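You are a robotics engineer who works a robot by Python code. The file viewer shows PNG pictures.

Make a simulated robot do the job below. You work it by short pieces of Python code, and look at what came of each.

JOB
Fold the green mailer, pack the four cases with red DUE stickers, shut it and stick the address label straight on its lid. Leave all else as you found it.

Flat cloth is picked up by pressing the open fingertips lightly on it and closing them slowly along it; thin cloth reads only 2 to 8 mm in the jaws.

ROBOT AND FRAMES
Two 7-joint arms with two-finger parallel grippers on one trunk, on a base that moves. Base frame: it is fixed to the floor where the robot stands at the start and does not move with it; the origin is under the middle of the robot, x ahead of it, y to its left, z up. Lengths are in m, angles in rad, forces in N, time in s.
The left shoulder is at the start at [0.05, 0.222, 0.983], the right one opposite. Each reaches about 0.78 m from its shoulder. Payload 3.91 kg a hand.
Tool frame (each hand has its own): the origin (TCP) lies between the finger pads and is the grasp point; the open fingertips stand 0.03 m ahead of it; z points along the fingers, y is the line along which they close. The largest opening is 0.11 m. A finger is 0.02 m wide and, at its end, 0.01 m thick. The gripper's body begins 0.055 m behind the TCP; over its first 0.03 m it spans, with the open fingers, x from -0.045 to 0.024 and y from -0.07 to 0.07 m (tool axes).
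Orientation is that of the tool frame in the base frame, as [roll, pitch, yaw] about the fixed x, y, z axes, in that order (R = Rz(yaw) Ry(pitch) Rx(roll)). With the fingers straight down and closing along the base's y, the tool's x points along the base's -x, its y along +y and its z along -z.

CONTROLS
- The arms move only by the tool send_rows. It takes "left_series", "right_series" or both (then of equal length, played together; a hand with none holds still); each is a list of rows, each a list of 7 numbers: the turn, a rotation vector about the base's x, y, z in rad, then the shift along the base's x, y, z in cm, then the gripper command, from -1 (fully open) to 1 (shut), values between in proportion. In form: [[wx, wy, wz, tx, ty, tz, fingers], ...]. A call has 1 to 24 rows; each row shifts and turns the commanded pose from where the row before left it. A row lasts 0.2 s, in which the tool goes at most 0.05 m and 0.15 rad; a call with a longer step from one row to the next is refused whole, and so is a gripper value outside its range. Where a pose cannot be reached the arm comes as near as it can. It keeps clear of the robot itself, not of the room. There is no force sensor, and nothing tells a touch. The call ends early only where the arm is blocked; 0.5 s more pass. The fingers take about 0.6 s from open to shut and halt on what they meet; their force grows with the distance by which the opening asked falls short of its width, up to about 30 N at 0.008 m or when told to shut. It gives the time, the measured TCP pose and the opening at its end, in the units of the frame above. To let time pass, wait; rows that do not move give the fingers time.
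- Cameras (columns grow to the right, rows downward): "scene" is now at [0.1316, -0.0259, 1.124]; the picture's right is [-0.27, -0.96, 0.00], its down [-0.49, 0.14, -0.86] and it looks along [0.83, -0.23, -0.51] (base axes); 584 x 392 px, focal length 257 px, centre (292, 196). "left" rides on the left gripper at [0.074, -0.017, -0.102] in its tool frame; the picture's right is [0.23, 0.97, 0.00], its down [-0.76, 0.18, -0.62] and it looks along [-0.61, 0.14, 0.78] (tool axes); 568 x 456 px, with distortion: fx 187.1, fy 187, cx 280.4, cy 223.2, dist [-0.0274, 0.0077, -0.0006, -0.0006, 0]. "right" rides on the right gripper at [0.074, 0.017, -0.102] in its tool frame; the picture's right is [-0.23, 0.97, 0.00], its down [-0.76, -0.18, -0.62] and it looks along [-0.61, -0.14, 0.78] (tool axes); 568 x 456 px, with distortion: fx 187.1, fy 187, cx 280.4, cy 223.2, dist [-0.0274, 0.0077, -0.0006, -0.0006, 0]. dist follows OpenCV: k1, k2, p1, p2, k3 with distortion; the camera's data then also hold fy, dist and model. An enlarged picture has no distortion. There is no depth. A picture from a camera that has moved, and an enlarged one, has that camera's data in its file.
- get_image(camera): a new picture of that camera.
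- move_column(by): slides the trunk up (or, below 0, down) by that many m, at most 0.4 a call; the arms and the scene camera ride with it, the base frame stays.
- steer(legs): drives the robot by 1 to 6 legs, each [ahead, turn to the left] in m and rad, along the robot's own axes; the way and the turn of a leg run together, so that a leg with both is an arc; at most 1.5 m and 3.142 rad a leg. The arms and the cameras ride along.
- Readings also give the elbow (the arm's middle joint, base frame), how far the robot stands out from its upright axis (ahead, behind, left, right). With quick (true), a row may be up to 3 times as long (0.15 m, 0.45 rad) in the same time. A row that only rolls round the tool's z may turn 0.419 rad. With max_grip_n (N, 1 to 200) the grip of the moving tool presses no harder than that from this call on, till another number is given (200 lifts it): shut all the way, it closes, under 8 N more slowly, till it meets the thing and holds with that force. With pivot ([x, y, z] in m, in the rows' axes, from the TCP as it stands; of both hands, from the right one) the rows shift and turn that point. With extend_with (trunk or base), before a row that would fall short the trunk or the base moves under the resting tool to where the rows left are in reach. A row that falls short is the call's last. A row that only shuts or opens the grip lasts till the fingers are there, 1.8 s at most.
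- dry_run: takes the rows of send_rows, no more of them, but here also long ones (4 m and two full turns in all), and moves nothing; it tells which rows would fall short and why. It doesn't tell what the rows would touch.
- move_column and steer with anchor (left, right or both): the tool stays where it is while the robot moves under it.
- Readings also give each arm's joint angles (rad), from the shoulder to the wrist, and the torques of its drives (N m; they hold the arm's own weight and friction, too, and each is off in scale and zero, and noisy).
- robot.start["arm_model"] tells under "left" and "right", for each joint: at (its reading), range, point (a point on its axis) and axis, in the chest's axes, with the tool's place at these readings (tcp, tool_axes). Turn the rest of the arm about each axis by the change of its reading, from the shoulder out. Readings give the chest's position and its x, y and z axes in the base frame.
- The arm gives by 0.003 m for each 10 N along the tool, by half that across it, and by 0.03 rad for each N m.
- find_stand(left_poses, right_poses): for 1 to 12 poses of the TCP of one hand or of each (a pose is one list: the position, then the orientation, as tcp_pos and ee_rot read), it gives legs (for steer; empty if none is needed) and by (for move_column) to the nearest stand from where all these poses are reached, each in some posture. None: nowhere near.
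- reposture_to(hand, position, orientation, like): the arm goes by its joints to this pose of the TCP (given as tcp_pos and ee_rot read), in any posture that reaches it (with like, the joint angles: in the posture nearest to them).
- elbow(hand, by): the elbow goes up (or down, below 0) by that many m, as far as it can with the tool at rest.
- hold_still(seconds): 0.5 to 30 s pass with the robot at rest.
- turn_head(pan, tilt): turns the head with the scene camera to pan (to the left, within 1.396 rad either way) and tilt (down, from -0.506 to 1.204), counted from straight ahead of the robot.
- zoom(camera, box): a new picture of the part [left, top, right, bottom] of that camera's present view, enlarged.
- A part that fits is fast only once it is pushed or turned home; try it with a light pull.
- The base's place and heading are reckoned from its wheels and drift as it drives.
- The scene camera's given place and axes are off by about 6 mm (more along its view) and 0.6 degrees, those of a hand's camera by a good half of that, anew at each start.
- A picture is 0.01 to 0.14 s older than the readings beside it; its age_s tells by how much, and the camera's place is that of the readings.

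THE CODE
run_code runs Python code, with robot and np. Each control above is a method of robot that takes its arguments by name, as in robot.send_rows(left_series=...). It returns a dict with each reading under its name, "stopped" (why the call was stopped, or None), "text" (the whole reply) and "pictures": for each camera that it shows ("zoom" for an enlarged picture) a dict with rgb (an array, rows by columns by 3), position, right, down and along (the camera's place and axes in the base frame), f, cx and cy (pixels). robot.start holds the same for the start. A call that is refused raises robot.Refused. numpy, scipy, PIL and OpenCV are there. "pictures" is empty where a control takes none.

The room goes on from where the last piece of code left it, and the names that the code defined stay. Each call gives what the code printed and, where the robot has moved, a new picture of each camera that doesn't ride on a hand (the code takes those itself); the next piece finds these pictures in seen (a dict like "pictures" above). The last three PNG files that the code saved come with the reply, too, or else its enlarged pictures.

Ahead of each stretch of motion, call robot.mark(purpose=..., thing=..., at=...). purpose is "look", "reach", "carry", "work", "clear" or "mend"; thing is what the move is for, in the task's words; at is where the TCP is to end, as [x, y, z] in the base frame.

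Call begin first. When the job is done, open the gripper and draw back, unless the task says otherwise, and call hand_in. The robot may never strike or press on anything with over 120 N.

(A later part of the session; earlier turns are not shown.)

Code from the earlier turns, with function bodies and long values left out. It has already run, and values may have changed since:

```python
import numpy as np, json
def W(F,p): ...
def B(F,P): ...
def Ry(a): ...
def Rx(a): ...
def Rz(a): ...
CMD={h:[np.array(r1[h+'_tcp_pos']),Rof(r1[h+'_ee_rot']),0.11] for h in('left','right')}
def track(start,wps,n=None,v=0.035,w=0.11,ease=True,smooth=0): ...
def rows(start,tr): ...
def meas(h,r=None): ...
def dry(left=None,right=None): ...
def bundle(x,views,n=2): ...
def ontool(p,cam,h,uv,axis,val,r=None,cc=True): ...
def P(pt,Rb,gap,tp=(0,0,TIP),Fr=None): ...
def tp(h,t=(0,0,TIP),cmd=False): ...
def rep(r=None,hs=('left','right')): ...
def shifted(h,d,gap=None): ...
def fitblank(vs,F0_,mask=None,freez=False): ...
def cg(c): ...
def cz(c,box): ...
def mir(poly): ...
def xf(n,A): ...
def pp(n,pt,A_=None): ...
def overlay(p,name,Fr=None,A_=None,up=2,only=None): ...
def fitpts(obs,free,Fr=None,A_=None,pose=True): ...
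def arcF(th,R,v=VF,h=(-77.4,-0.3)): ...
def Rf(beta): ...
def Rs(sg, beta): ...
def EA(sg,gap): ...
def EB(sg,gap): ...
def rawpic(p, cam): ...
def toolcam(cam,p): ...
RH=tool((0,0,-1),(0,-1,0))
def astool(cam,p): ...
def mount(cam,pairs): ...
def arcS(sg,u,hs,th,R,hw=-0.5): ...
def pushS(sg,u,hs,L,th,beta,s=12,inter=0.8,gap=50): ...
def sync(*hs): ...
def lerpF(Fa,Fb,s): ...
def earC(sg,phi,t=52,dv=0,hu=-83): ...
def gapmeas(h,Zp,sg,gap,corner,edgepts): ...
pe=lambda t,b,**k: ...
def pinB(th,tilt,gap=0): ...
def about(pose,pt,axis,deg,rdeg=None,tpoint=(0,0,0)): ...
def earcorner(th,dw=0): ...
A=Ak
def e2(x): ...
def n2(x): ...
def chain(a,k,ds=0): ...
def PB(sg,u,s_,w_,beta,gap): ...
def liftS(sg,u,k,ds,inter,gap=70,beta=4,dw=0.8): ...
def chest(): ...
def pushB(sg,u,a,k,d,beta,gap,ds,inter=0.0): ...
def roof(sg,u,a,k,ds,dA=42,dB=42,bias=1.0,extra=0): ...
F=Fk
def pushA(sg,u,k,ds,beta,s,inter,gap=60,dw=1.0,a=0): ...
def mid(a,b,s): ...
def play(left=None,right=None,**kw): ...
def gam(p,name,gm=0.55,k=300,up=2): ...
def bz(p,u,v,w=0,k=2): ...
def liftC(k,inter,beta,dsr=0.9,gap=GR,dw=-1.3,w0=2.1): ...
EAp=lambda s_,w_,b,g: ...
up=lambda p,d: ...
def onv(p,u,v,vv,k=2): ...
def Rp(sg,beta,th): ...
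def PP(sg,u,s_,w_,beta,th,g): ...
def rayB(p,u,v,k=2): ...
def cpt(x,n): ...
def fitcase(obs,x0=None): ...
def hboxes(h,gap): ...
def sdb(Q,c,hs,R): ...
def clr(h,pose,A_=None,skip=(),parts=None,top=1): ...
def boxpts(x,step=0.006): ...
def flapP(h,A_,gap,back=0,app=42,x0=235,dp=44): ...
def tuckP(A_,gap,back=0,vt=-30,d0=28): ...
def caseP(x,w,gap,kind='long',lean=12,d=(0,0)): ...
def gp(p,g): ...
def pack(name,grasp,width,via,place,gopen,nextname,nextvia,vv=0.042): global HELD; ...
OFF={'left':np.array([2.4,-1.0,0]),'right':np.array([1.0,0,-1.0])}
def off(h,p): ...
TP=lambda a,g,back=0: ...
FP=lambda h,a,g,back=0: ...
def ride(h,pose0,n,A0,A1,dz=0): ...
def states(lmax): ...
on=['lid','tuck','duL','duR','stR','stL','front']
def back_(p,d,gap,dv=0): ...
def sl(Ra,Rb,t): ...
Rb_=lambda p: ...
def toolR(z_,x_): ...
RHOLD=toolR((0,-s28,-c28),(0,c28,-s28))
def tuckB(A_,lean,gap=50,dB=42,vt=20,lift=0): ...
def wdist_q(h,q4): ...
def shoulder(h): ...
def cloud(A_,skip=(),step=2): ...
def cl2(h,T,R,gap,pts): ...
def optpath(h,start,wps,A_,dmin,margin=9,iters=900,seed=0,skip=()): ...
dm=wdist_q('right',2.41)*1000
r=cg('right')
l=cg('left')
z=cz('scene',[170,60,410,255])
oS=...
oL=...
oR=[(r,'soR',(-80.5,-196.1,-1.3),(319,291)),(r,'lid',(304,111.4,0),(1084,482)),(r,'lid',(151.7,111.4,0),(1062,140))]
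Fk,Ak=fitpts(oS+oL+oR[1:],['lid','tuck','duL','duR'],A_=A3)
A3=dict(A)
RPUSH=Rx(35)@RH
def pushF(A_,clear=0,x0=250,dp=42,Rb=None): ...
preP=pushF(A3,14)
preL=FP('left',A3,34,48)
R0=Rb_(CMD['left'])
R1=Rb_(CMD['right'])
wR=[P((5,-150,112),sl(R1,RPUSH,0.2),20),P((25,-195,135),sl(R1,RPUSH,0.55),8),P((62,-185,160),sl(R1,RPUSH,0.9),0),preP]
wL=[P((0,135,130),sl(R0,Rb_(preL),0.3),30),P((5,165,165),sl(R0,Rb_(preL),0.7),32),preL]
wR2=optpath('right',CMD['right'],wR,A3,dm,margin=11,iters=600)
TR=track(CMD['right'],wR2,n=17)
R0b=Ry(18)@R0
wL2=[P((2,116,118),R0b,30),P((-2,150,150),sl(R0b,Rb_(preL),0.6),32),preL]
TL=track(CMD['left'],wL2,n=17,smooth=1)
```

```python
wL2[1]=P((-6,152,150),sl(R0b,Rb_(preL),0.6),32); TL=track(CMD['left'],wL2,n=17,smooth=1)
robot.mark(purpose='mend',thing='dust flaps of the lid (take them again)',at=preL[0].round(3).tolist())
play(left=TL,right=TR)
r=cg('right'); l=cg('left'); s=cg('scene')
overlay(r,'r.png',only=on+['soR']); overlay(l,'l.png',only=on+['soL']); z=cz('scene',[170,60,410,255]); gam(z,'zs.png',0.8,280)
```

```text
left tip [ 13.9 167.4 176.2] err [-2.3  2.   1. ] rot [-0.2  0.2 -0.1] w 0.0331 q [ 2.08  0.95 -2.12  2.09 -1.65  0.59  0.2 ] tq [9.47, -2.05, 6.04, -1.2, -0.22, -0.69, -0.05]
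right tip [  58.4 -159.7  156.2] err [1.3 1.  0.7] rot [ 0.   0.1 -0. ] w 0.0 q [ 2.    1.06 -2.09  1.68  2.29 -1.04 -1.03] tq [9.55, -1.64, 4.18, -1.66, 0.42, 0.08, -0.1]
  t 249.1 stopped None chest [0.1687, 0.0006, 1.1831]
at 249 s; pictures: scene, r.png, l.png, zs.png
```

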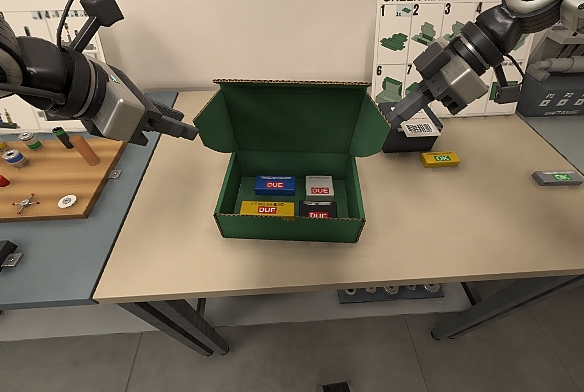

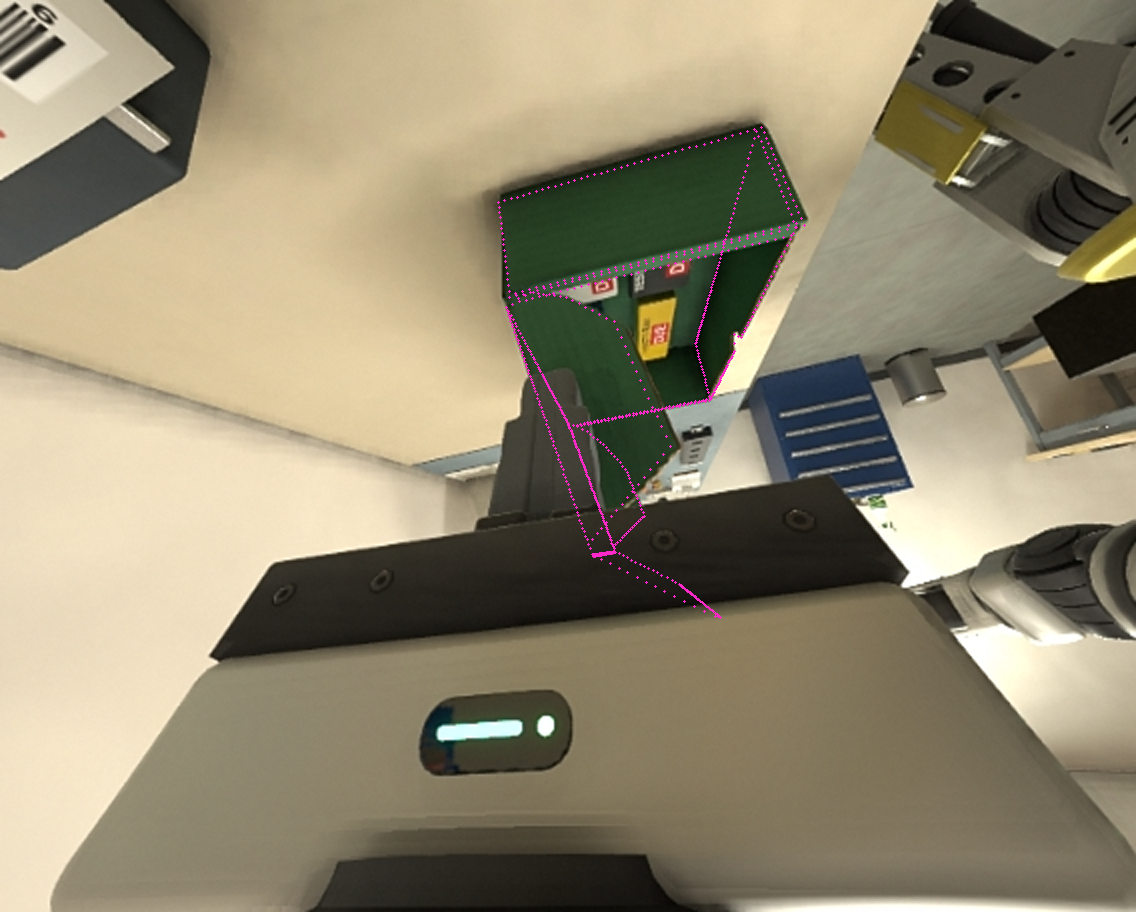

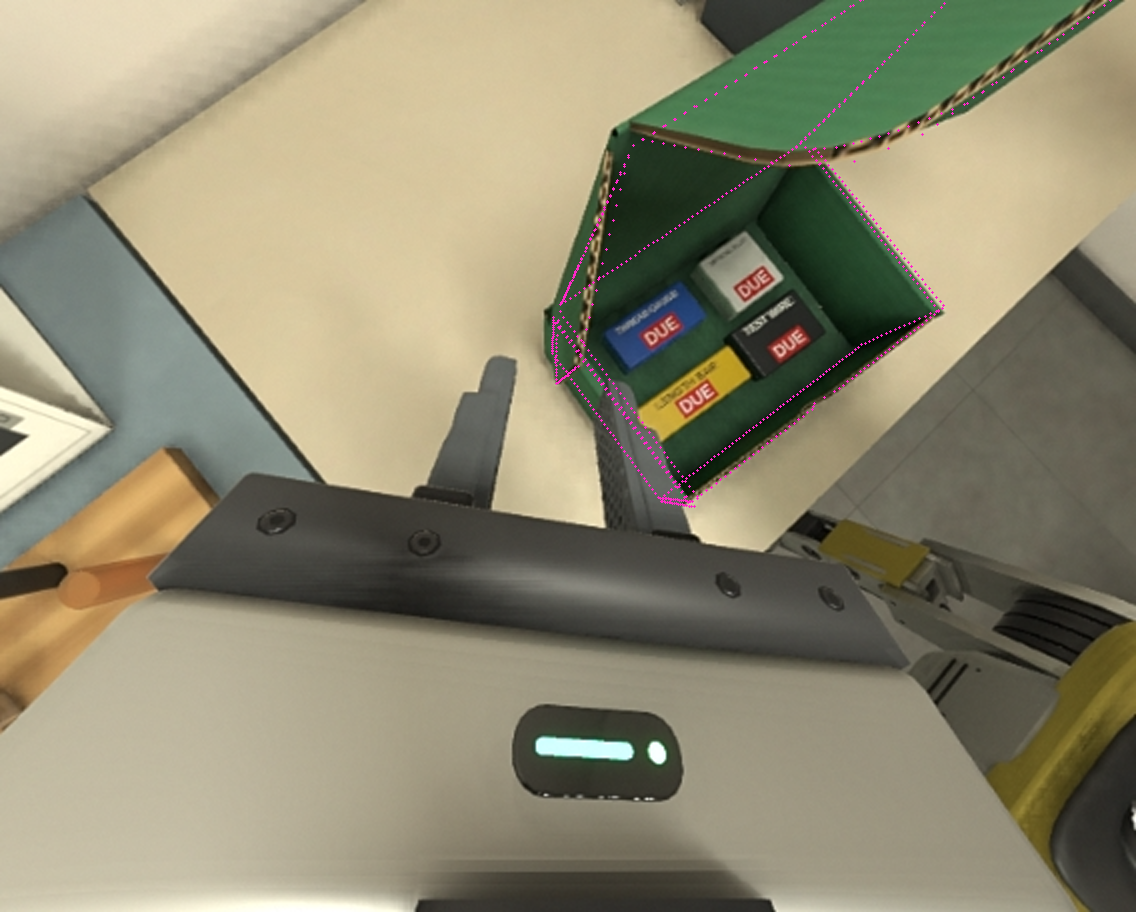

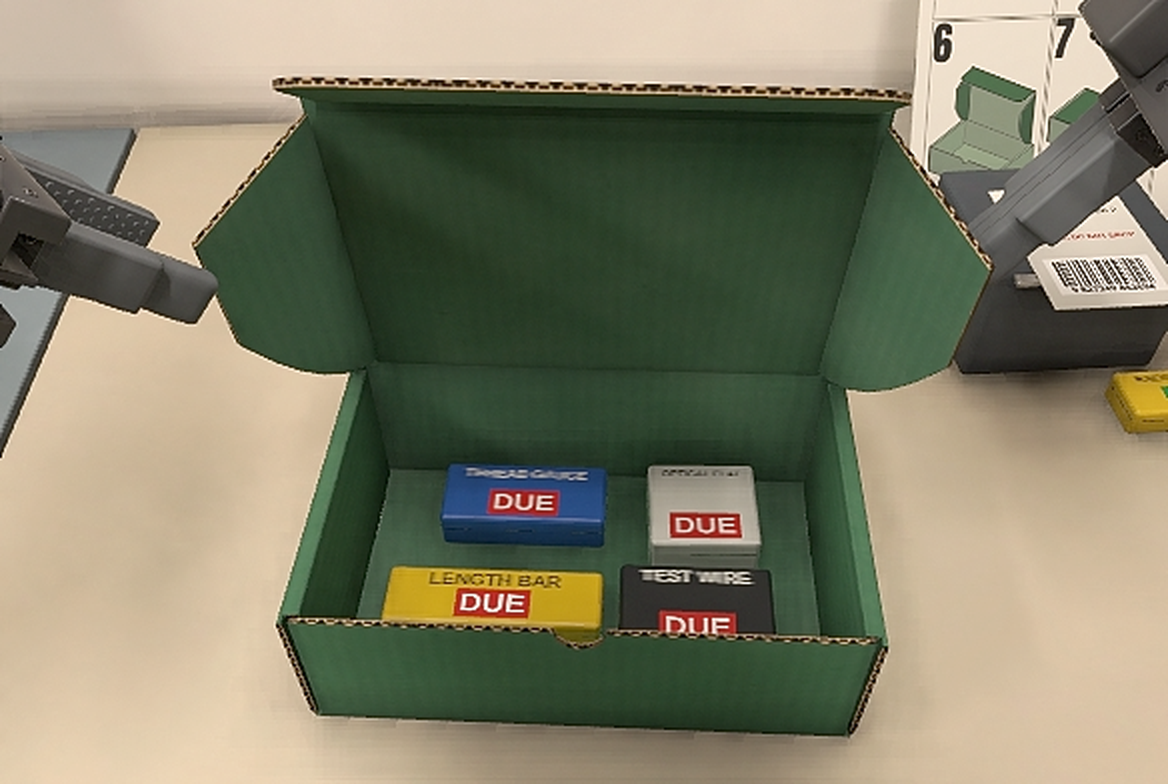

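```python
oS=[(z,'lid',(304,111.4,0),(301,106)),(z,'lid',(304,-111.4,0),(893,116)),(z,'duL',(276,175.3,-1.3),(194,245)),(z,'duR',(276,-175.3,-1.3),(991,266)),(z,'duL',(216,175.3,-1.3),(238,341)),(z,'duR',(216,-175.3,-1.3),(953,362)),
(z,'tuck',(371,90,-1.3),(296,81)),(z,'tuck',(371,-90,-1.3),(886,94)),(z,'soL',(-80.5,122.6,-1.3),(315,711)),(z,'soR',(-80.5,-122.6,-1.3),(850,732)),(z,'soL',(-80.5,196.1,-1.3),(280,623)),(z,'soR',(-80.5,-196.1,-1.3),(885,647)),(z,'lid',(151.7,111.4,0),(377,361)),(z,'lid',(151.7,-111.4,0),(823,376))]
oL=[(l,'duL',(276,175.3,-1.3),(579,366)),(l,'lid',(304,111.4,-1.3),(615,132)),(l,'soR',(-80.5,-196.1,-1.3),(943,311)),(l,'soL',(-80.5,196.1,-1.3),(690,503)),(l,'soL',(80.5,196.1,-1.3),(547,313))]
oR=[(r,'floor',(80.5,-123.5,-2),(499,198)),(r,'floor',(-80.5,-123.5,-2),(765,124)),(r,'soR',(-80.5,-196.1,-1.3),(807,218)),(r,'soR',(80.5,-196.1,-1.3),(504,298)),(r,'duR',(276,-175.3,-1.3),(680,449)),(r,'duR',(216,-175.3,-1.3),(619,323))]
Fk,Ak=fitpts(oS+oL+oR,['back','lid','tuck','duL','duR'])
for o in(oS,oL,oR): fitpts(o,[],Fr=Fk,A_=Ak)
```

```text
pose [ 1.9 -0.2 -0.8] {'back': np.float64(86.0), 'lid': np.float64(13.8), 'tuck': np.float64(46.8), 'duL': np.float64(47.5), 'duR': np.float64(48.8)} res [  3.  -0.  -4.   3.  -4.  -1.   4.   1.  -1.   6.  -4.   8.  11.  -1.
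 -16.  -2.   2.   3.  -2.   3.  -0.  -1.  -3.  -3.   2.   3.  -7.   1.
   2.  -7.  12.  -2.   5.  -1.  -2.   1.   4.   0.  -3.  -1.  -3.   1.
  -3.   7.   4.  -3.  -6.  -1.   0.  -0.]
pose [ 0.3 -0.5  0.1] {} res [  5.  -0.  -3.   2.  -3.  -1.   6.   0.   1.   6.  -3.   7.  13.  -1.
 -15.  -2.   3.   3.  -1.   3.   2.  -1.  -1.  -3.   3.   3.  -6.   0.]
pose [1.7 2.3 0.7] {} res [-3. -3.  4.  2.  1. -4. -3.  2. -0.  3.]
pose [-2.5 -0.4  0.8] {} res [-1. -1. -1. -3.  0.  4.  6. -3. -4. -1.  1. -1.]
at 249 s; pictures: none, as the robot has not moved
```

```python
F.update(Fk); A.update(Ak); A0=dict(A)
OFF['left']=np.array([3,0.5,0]); OFF['right']=np.array([-2,-1.5,-1])
pL=FP('left',A0,0); aL=track(CMD['left'],[FP('left',A0,32,36),FP('left',A0,22,0)],n=4)
aR=track(CMD['right'],[pushF(A0,4)],n=4)
sq=[(13,50),(10.5,56),(8,63),(6,70),(5,77),(5,84),(5.5,90),(7.5,95),(11.5,98),(17.5,98),(24,98),(30,98),(34.5,98),(36,98)]
ST=[dict(A0,lid=l_,duL=min(f,97),duR=f) for l_,f in sq]
tL=[ride('left',pL,'duL',A0,a,-min(1.5,0.3*i)) for i,a in enumerate(ST)]; tR=[pushF(a) for a in ST]
txt=robot.dry_run(left_series=rows(CMD['left'],[pL]+tL),right_series=rows(CMD['right'],[aR[-1]]+tR))['text']; print(txt)
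if 'every row' in txt:
    robot.mark(purpose='reach',thing='dust flaps of the lid',at=pL[0].round(3).tolist())
    r_=play(left=aL+[pL],right=aR,max_grip_n=22)
    if 0.001<r_['left_grip_width']<0.006:
        robot.mark(purpose='work',thing='dust flaps and lid (flaps into the box)',at=tL[-1][0].round(3).tolist())
        play(left=tL,right=tR); A.update(ST[-1])
r=cg('right'); l=cg('left'); s=cg('scene')
overlay(r,'r.png',only=on+['soR']); overlay(l,'l.png',only=on+['soL']); z=cz('scene',[170,60,410,255]); gam(z,'zs.png',0.8,280)
```

```text
every row is in reach
 left tip [ 36.7 146.2 141.5] err [-3.   2.5  0.2] rot [ 0.   0.2 -0.2] w 0.0023 q [ 1.96  0.81 -2.11  1.99 -1.82  0.53  0.4 ] tq [10.61, -0.32, 5.79, -1.86, -0.15, -0.57, 0.03]
right tip [  47.2 -152.3  156. ] err [ 0.7 -0.2  1. ] rot [0.1 0.1 0.3] w 0.0 q [ 2.02  1.07 -2.09  1.75  2.26 -1.02 -0.98] tq [9.45, -1.94, 4.21, -1.58, 0.45, 0.08, -0.09]
  t 251.1 stopped None chest [0.1688, 0.0004, 1.1831]
 left tip [  4.2 109.3 112.6] err [-2.5  3.   1.9] rot [-0.3 -0.7  0.2] w 0.0023 q [ 1.91  0.19 -2.4   2.25 -2.87  1.53  2.5 ] tq [9.09, -0.12, 3.49, 0.87, -0.39, -0.29, -0.02]
right tip [  -8.9 -116.   126.3] err [0.8 0.8 1.7] rot [0.1 0.1 0.3] w 0.0 q [ 1.99  1.1  -2.12  2.    2.09 -0.85 -0.76] tq [8.38, -2.0, 4.25, -0.97, 0.49, 0.48, -0.07]
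  t 254.9 stopped None chest [0.1684, 0.0004, 1.1826]
at 255 s; pictures: scene, r.png, l.png, zs.png
```

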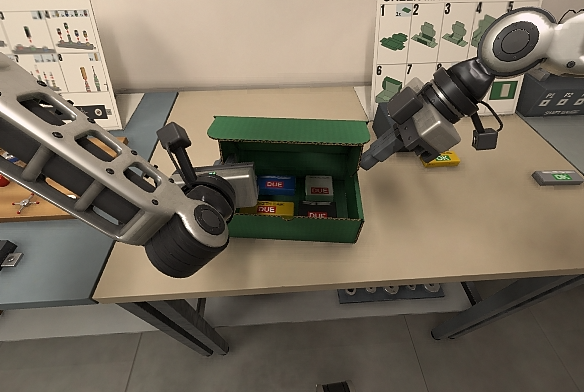

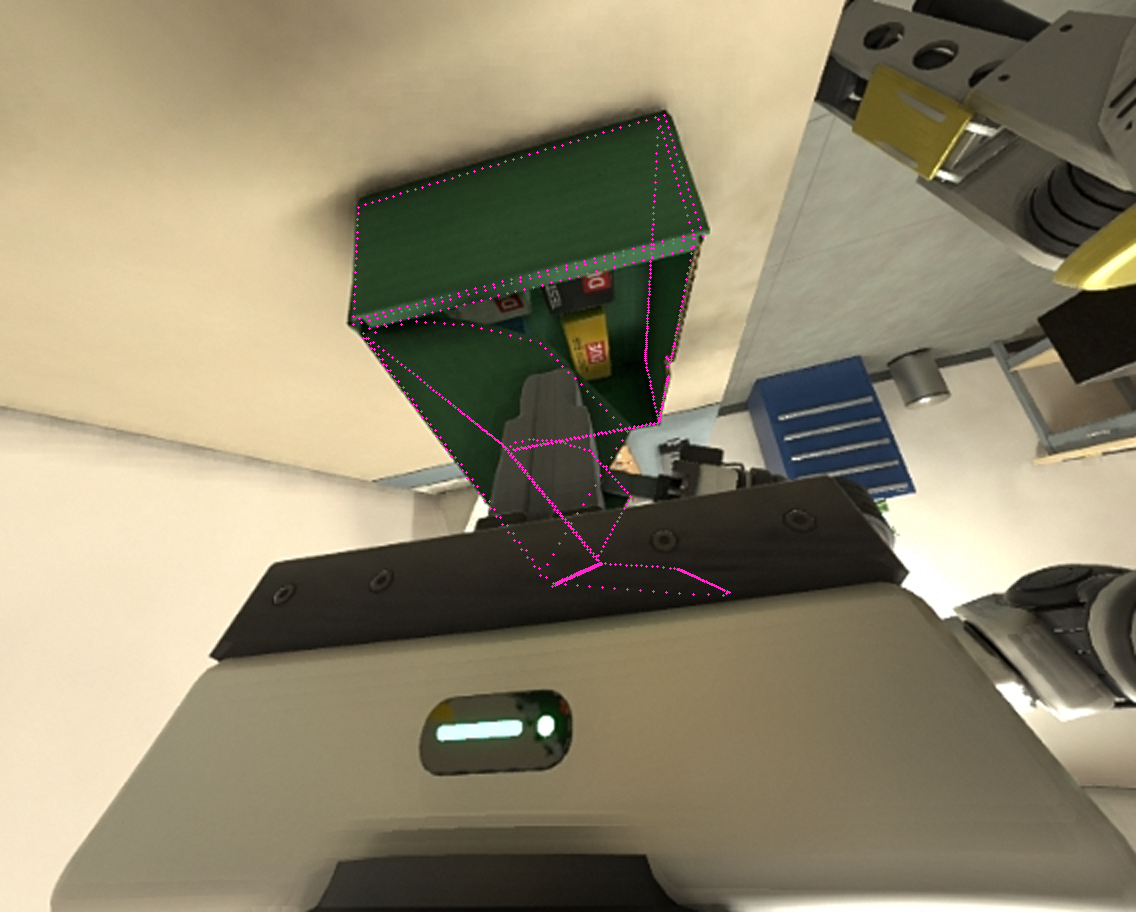

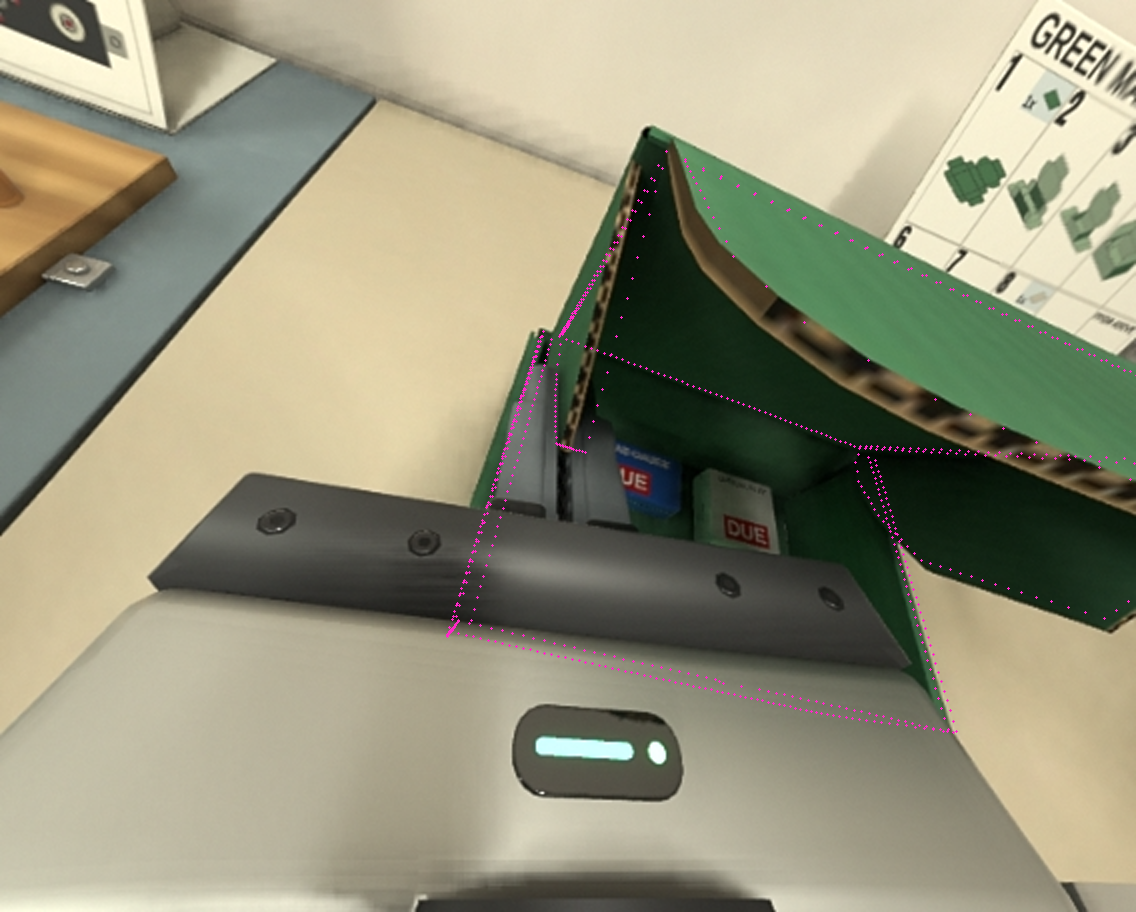

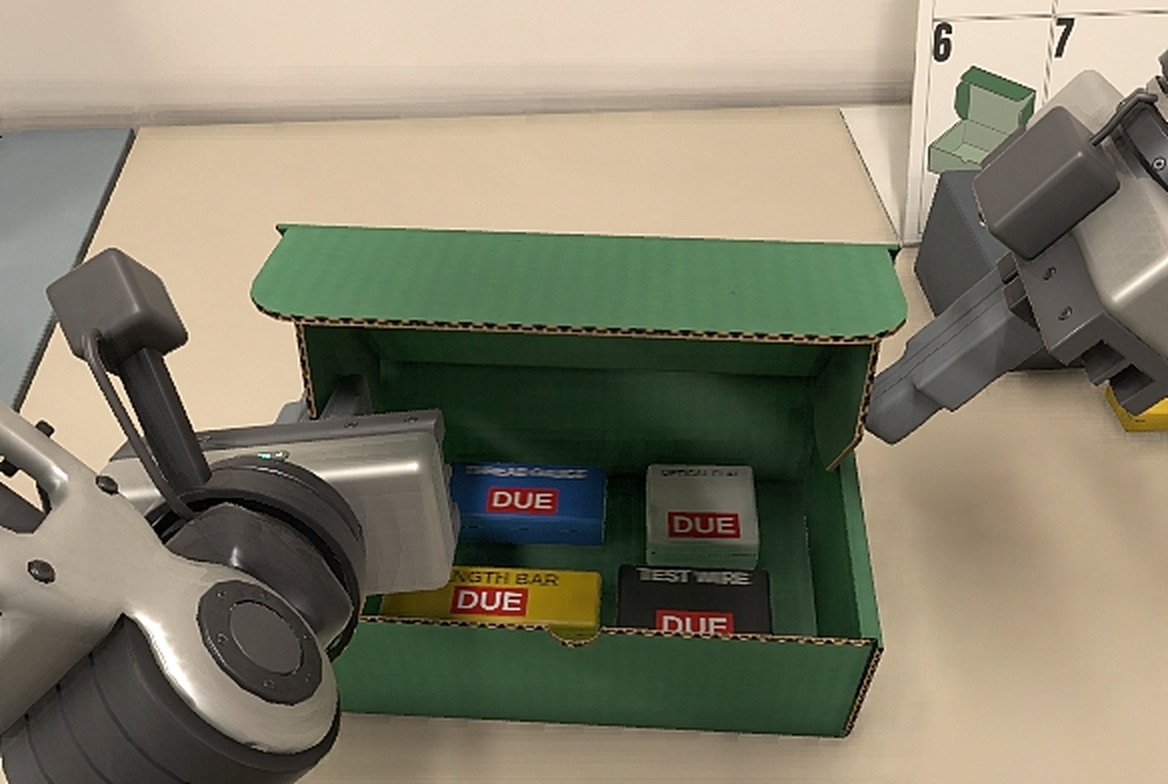

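```python
A1=dict(A); A2=dict(A,duL=90,duR=89)
eL=[ride('left',CMD['left'],'duL',A1,dict(A1,duL=f)) for f in(94.5,91.5,90)]
eR=[pushF(dict(A1,duR=f),c) for f,c in((95,0),(90,1),(89,9))]
hovR=tuckB(A2,0,lift=16); R1=Rb_(CMD['right'])
wR=[P((-10,-140,175),sl(R1,RH,0.25),15),P((-12,-125,232),sl(R1,RH,0.55),35),P((-10,-40,236),sl(R1,RH,0.9),50),hovR]
TR=track(eR[-1],wR,smooth=1)
print(len(TR),[clr('right',p,A2)[0][0] for p in TR])
Ah=dict(A2,tuck=58,lid=37)
print(clr('left',eL[-1],Ah,skip=('duL',),top=3),clr('right',tuckB(Ah,0),Ah,top=3))
dry(left=eL,right=eR+TR+[tuckB(Ah,0)])
```

```text
9 [12.9, 14.4, 10.9, 16.6, 20.7, 21.8, 20.0, 16.3, 12.8]
[(25.7, 'palm', 'soL'), (25.7, 'palm', 'stL'), (25.8, 'palm', 'siL')] [(-0.9, 'f+', 'tuck'), (3.6, 'f-', 'lid'), (4.7, 'f-', 'tuck')]
left hand would fall short: row 3 (row 3: joint 3, 5 at its end (1 is at the shoulder); short by 0.003 m and 0.035 rad; another posture of the arm reaches the last pose; with extend_with the robot looks for a place from which the rows are in reach)
at 255 s; pictures: scene
```

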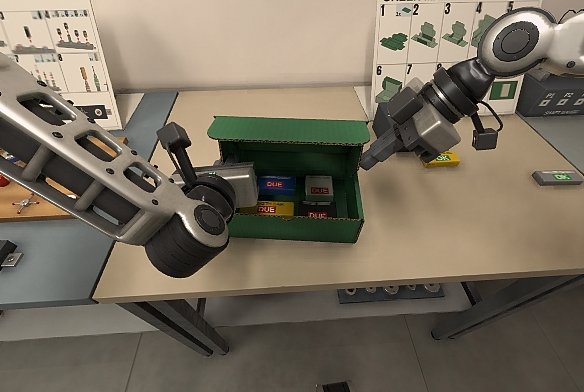

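```python
A2=dict(A,duL=90.5,duR=89,lid=34)
eL=[ride('left',CMD['left'],'duL',A1,dict(A1,duL=f,lid=l_)) for f,l_ in((94.5,35.3),(92,34.5),(90.5,34))]
eR=[pushF(dict(A1,duR=f,lid=l_),c) for f,c,l_ in((95,0,35.3),(90,1,34.5),(89,9,34))]
hovR=tuckB(A2,0,lift=14)
wR=[P((-8,-141,178),sl(R1,RH,0.25),15),P((-9,-125,237),sl(R1,RH,0.55),35),P((-6,-40,240),sl(R1,RH,0.9),50),hovR]
TR=track(eR[-1],wR,smooth=1); Ah=dict(A2,tuck=57,lid=34.5); dn=track(hovR,[tuckB(Ah,0)],n=3)
print([clr('right',p,A2)[0][0] for p in TR])
txt=robot.dry_run(left_series=rows(CMD['left'],eL+[eL[-1]]*(len(TR)+3)),right_series=rows(CMD['right'],eR+TR+dn))['text']; print(txt)
if 'every row' in txt:
    robot.mark(purpose='reach',thing='tuck flap of the lid (hold the lid down by it)',at=dn[-1][0].round(3).tolist())
    play(left=eL,right=eR+TR+dn); A.update(Ah)
r=cg('right'); l=cg('left'); s=cg('scene')
overlay(r,'r.png',only=on+['soR']); overlay(l,'l.png',only=on+['soL']); z=cz('scene',[170,60,410,255]); overlay(z,'zs.png',only=on+['floor'])
```

```text
[13.3, 15.1, 12.0, 16.6, 20.5, 21.0, 18.7, 14.4, 10.4]
every row is in reach
 left tip [  5.8 113.5 115.3] err [-2.1  1.9  1.9] rot [-0.3 -1.  -0. ] w 0.0023 q [ 2.08  0.08 -2.57  2.28 -2.88  1.36  2.62] tq [9.09, 0.81, 2.39, -0.21, -0.24, 0.0, -0.01]
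right tip [-12.3  19.4 206.8] err [-0.1  0.8  2.3] rot [ 0.3  0.3 -0.1] w 0.0498 q [ 2.18  0.24 -2.02  1.57  2.18 -1.34 -0.28] tq [10.76, 2.51, 2.77, -3.61, -0.1, -0.42, -0.1]
  t 258.8 stopped None chest [0.1684, 0.0007, 1.183]
at 259 s; pictures: scene, r.png, l.png, zs.png
```

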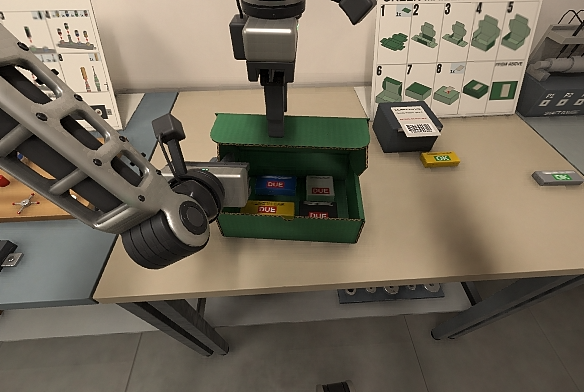

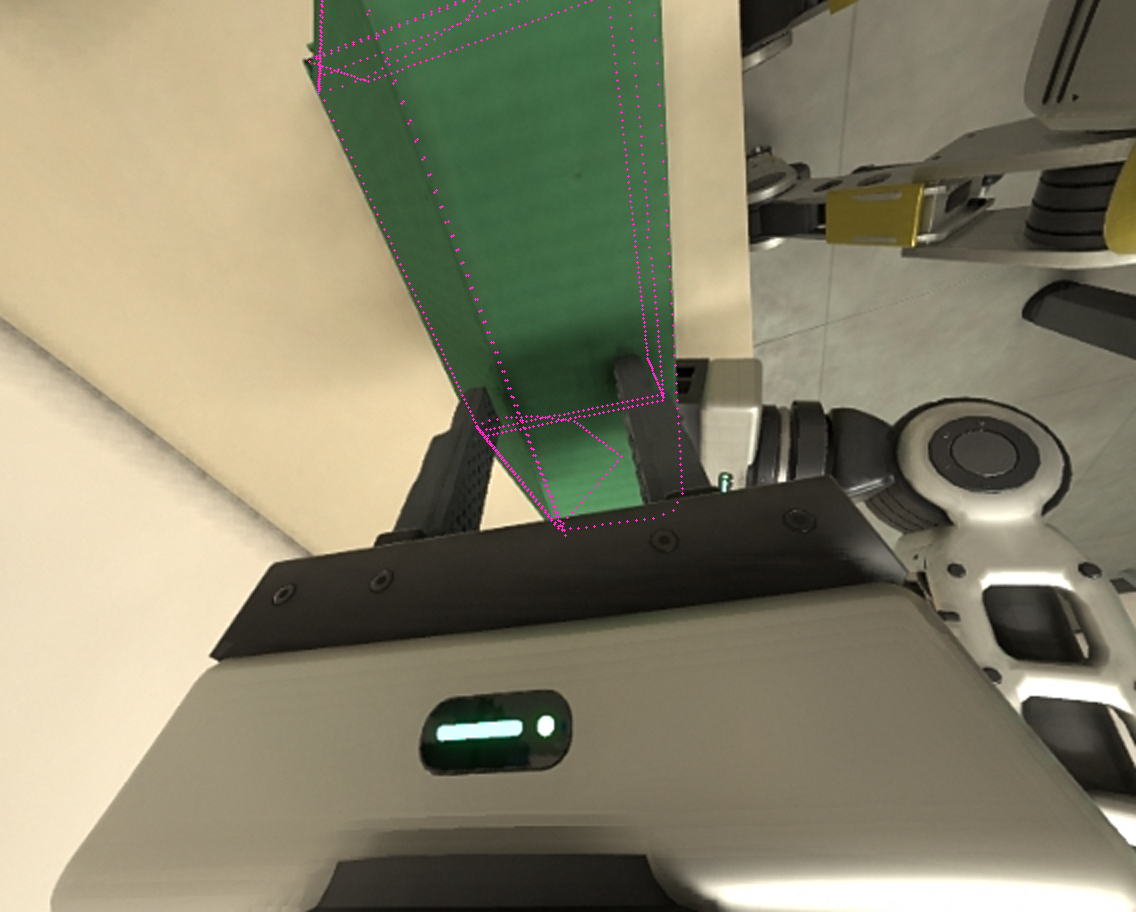

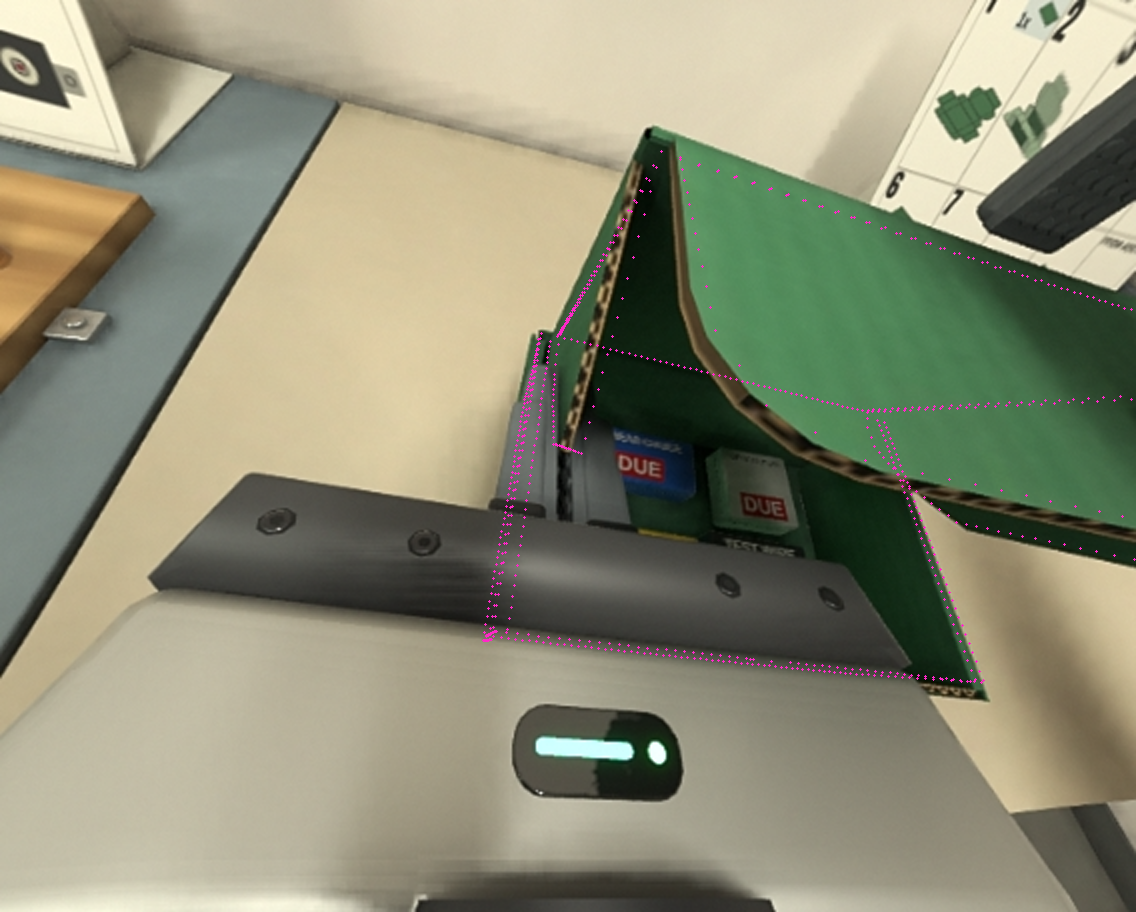

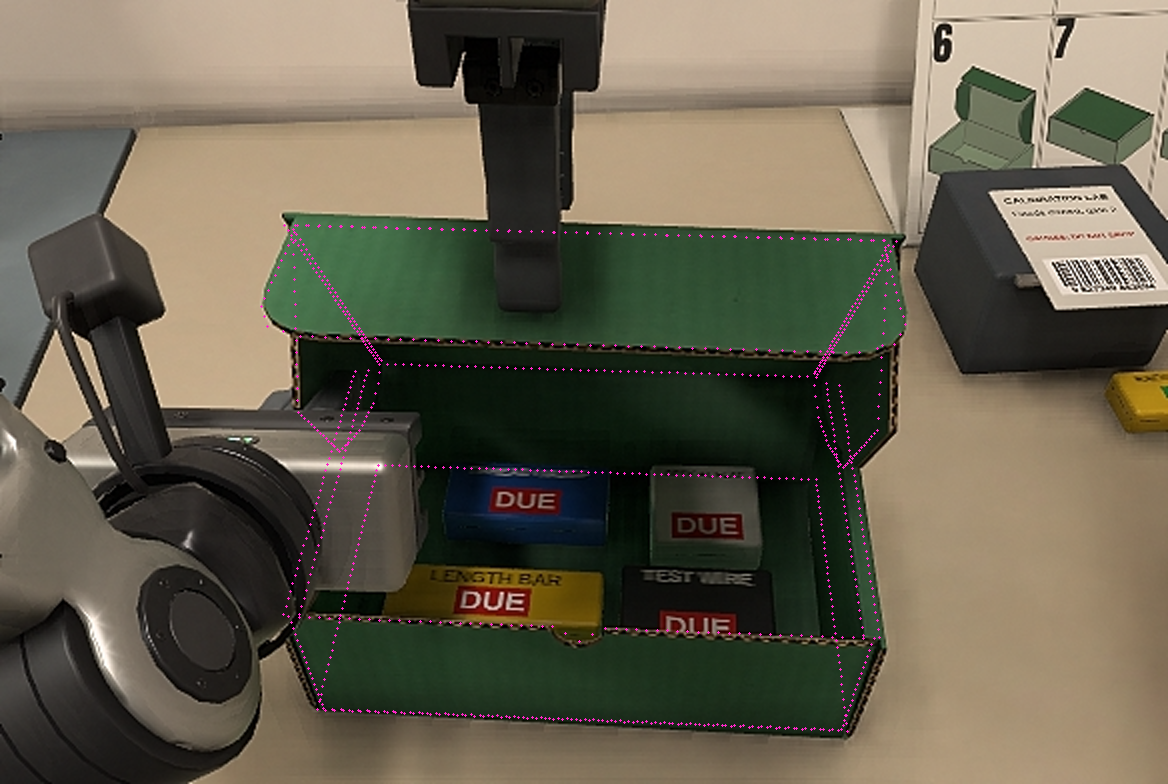

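```python
A.update(duL=86,duR=85); A2=dict(A)
oL_=back_(CMD['left'],0,28,2.5); R0=Rb_(CMD['left']); hov=P((0,132,86),RHOLD,80)
wL=[P((-30,122,95),Ry(9)@R0,28),P((-31,175,82),sl(Ry(15)@R0,RHOLD,0.2),40),P((-21,177,77),sl(R0,RHOLD,0.68),62),hov]
wL2=optpath('left',oL_,wL,A2,dm,margin=9,iters=600)
TL=track(oL_,wL2,n=18)
print([clr('left',p,A2)[0][0] for p in TL])
for w in wL2: print((B(F,w[0]+w[1][:,2]*0.026)*1000).round(0),(F['R'].T@w[1][:,2]).round(2))
dry(left=[oL_]+TL+[P((0,127,64),RHOLD,80)])
```

```text
left cost 564 pen 0.1
[11.3, 9.2, 8.3, 8.7, 12.4, 11.5, 14.9, 15.7, 13.7, 9.1, 11.9, 16.2, 10.8, 12.3, 15.6, 13.8, 10.5, 8.6]
[-26. 119.  97.] [ 0.85  0.02 -0.53]
[-44. 157.  82.] [ 0.62 -0.02 -0.78]
[-33. 175.  75.] [ 0.3  -0.25 -0.92]
[  0. 132.  86.] [ 0.   -0.47 -0.88]
every row is in reach
at 259 s; pictures: scene
```

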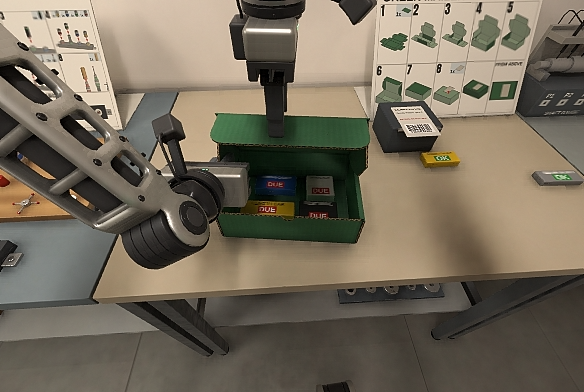

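```python
robot.mark(purpose='clear',thing='left dust flap of the lid',at=oL_[0].round(3).tolist())
play(left=[oL_],max_grip_n=200)
l=cg('left'); overlay(l,'l.png',only=on+['soL']); z=cz('scene',[170,60,410,255]); overlay(z,'zs.png',only=on+['floor'])
```

```text
left tip [  6.2 114.9 113.6] err [-1.6  0.7  0.6] rot [ 0.2  0.  -0.1] w 0.0283 q [ 2.09  0.09 -2.57  2.28 -2.87  1.34  2.61] tq [11.12, 1.26, 3.11, -0.68, -0.37, 0.65, -0.05]
right tip [-12.1  19.1 206.5] err [0.1 0.5 2. ] rot [ 0.3  0.3 -0.1] w 0.0501 q [ 2.18  0.24 -2.02  1.57  2.18 -1.34 -0.28] tq [10.67, 2.26, 2.68, -4.05, -0.16, -0.37, -0.13]
  t 259.5 stopped None chest [0.1686, 0.0006, 1.183]
at 260 s; pictures: scene, l.png, zs.png
```

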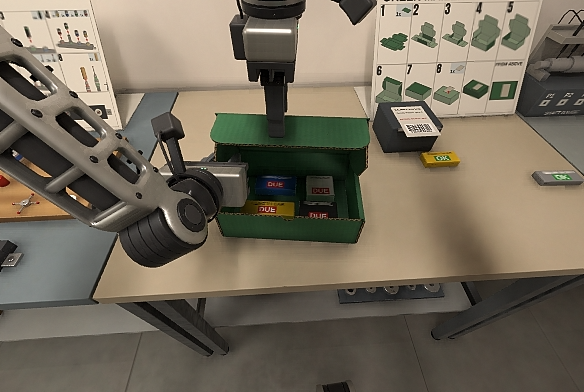

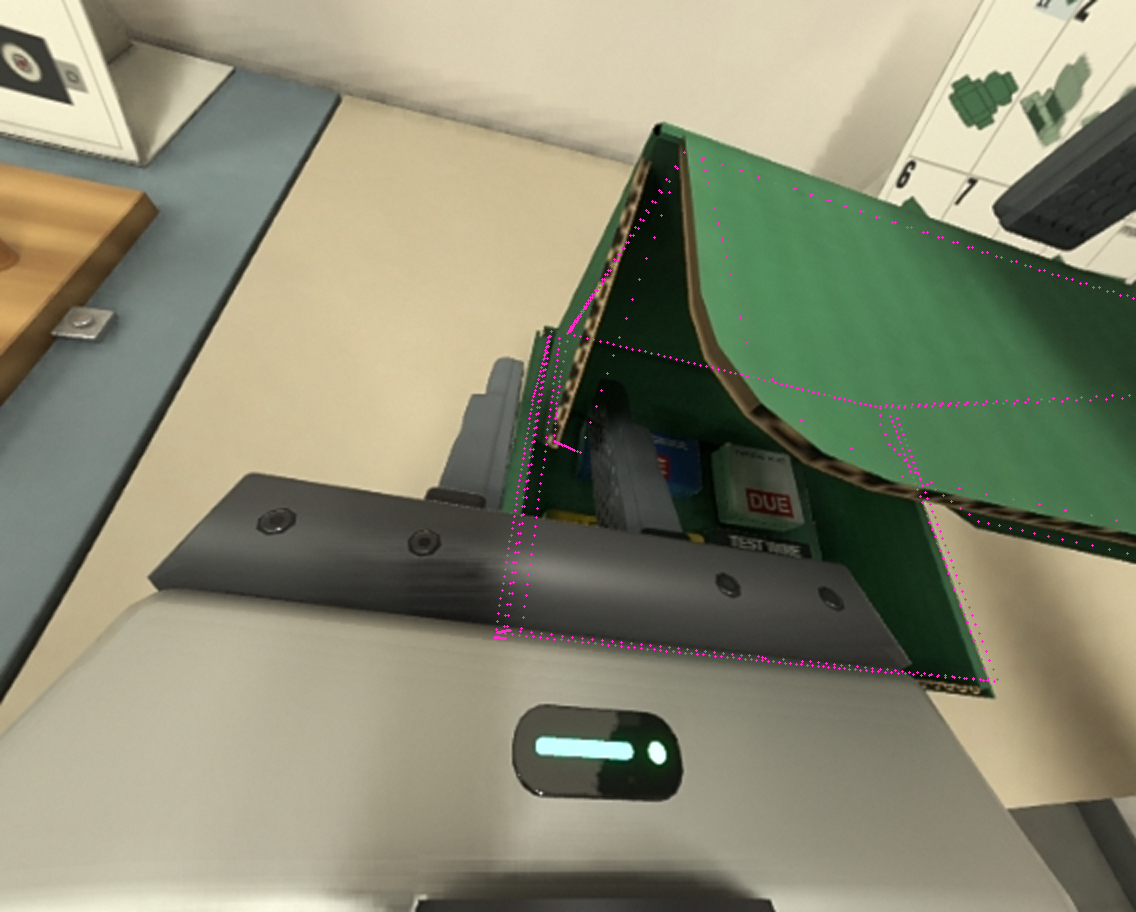

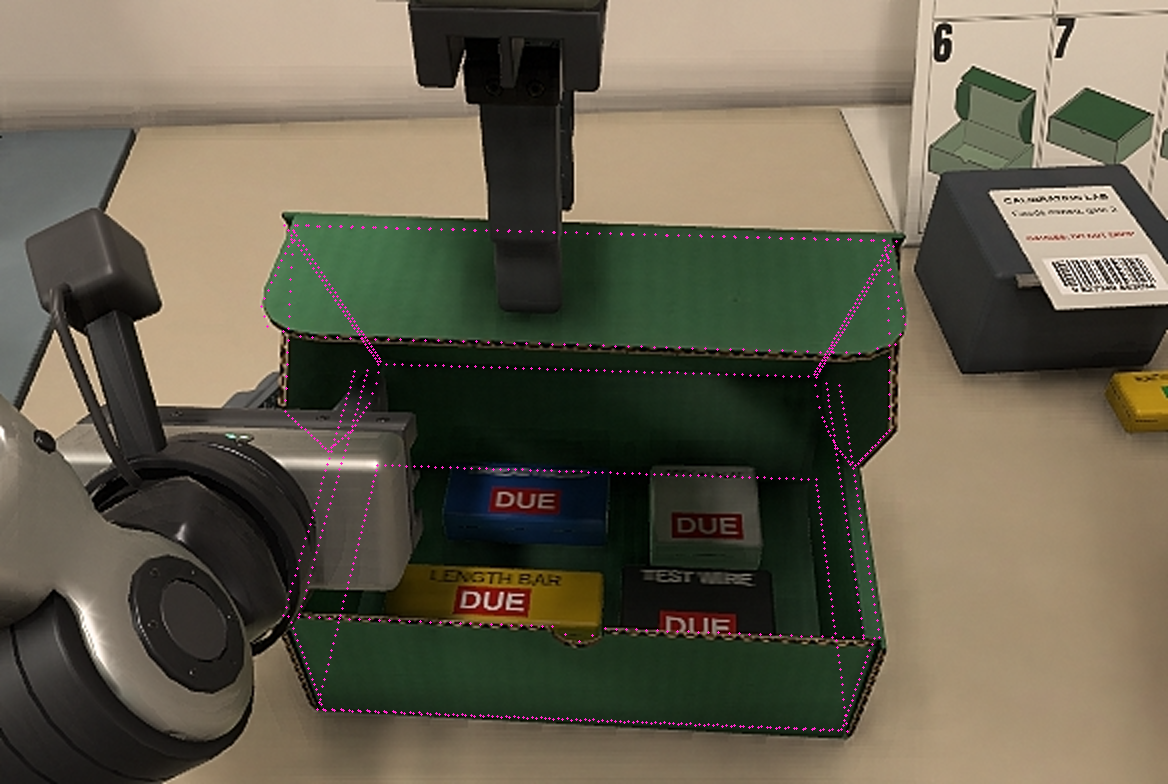

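```python
robot.mark(purpose='reach',thing='left wall of the mailer (steady the box)',at=hov[0].round(3).tolist())
play(left=TL)
l=cg('left'); overlay(l,'l.png',only=on+['soL']); z=cz('scene',[170,60,410,255]); overlay(z,'zs.png',only=on+['floor']); zl=cz('left',[170,70,400,255]); gam(zl,'zl.png',0.8,280)
```

```text
left tip [ -3.9 133.5  86.3] err [-4.   1.6  0.2] rot [-0.1 -0.1  0.2] w 0.0803 q [ 1.73  0.67 -1.92  1.61 -1.02  1.01  2.13] tq [12.54, -0.77, 6.2, -0.31, 0.22, -0.37, 0.06]
right tip [-12.1  19.  206.5] err [0.1 0.4 2. ] rot [ 0.2  0.3 -0.1] w 0.0501 q [ 2.18  0.24 -2.02  1.57  2.18 -1.34 -0.28] tq [10.77, 2.06, 2.9, -4.2, -0.04, -0.25, -0.11]
  t 263.8 stopped None chest [0.1686, 0.0006, 1.1824]
at 264 s; pictures: scene, l.png, zs.png, zl.png
```

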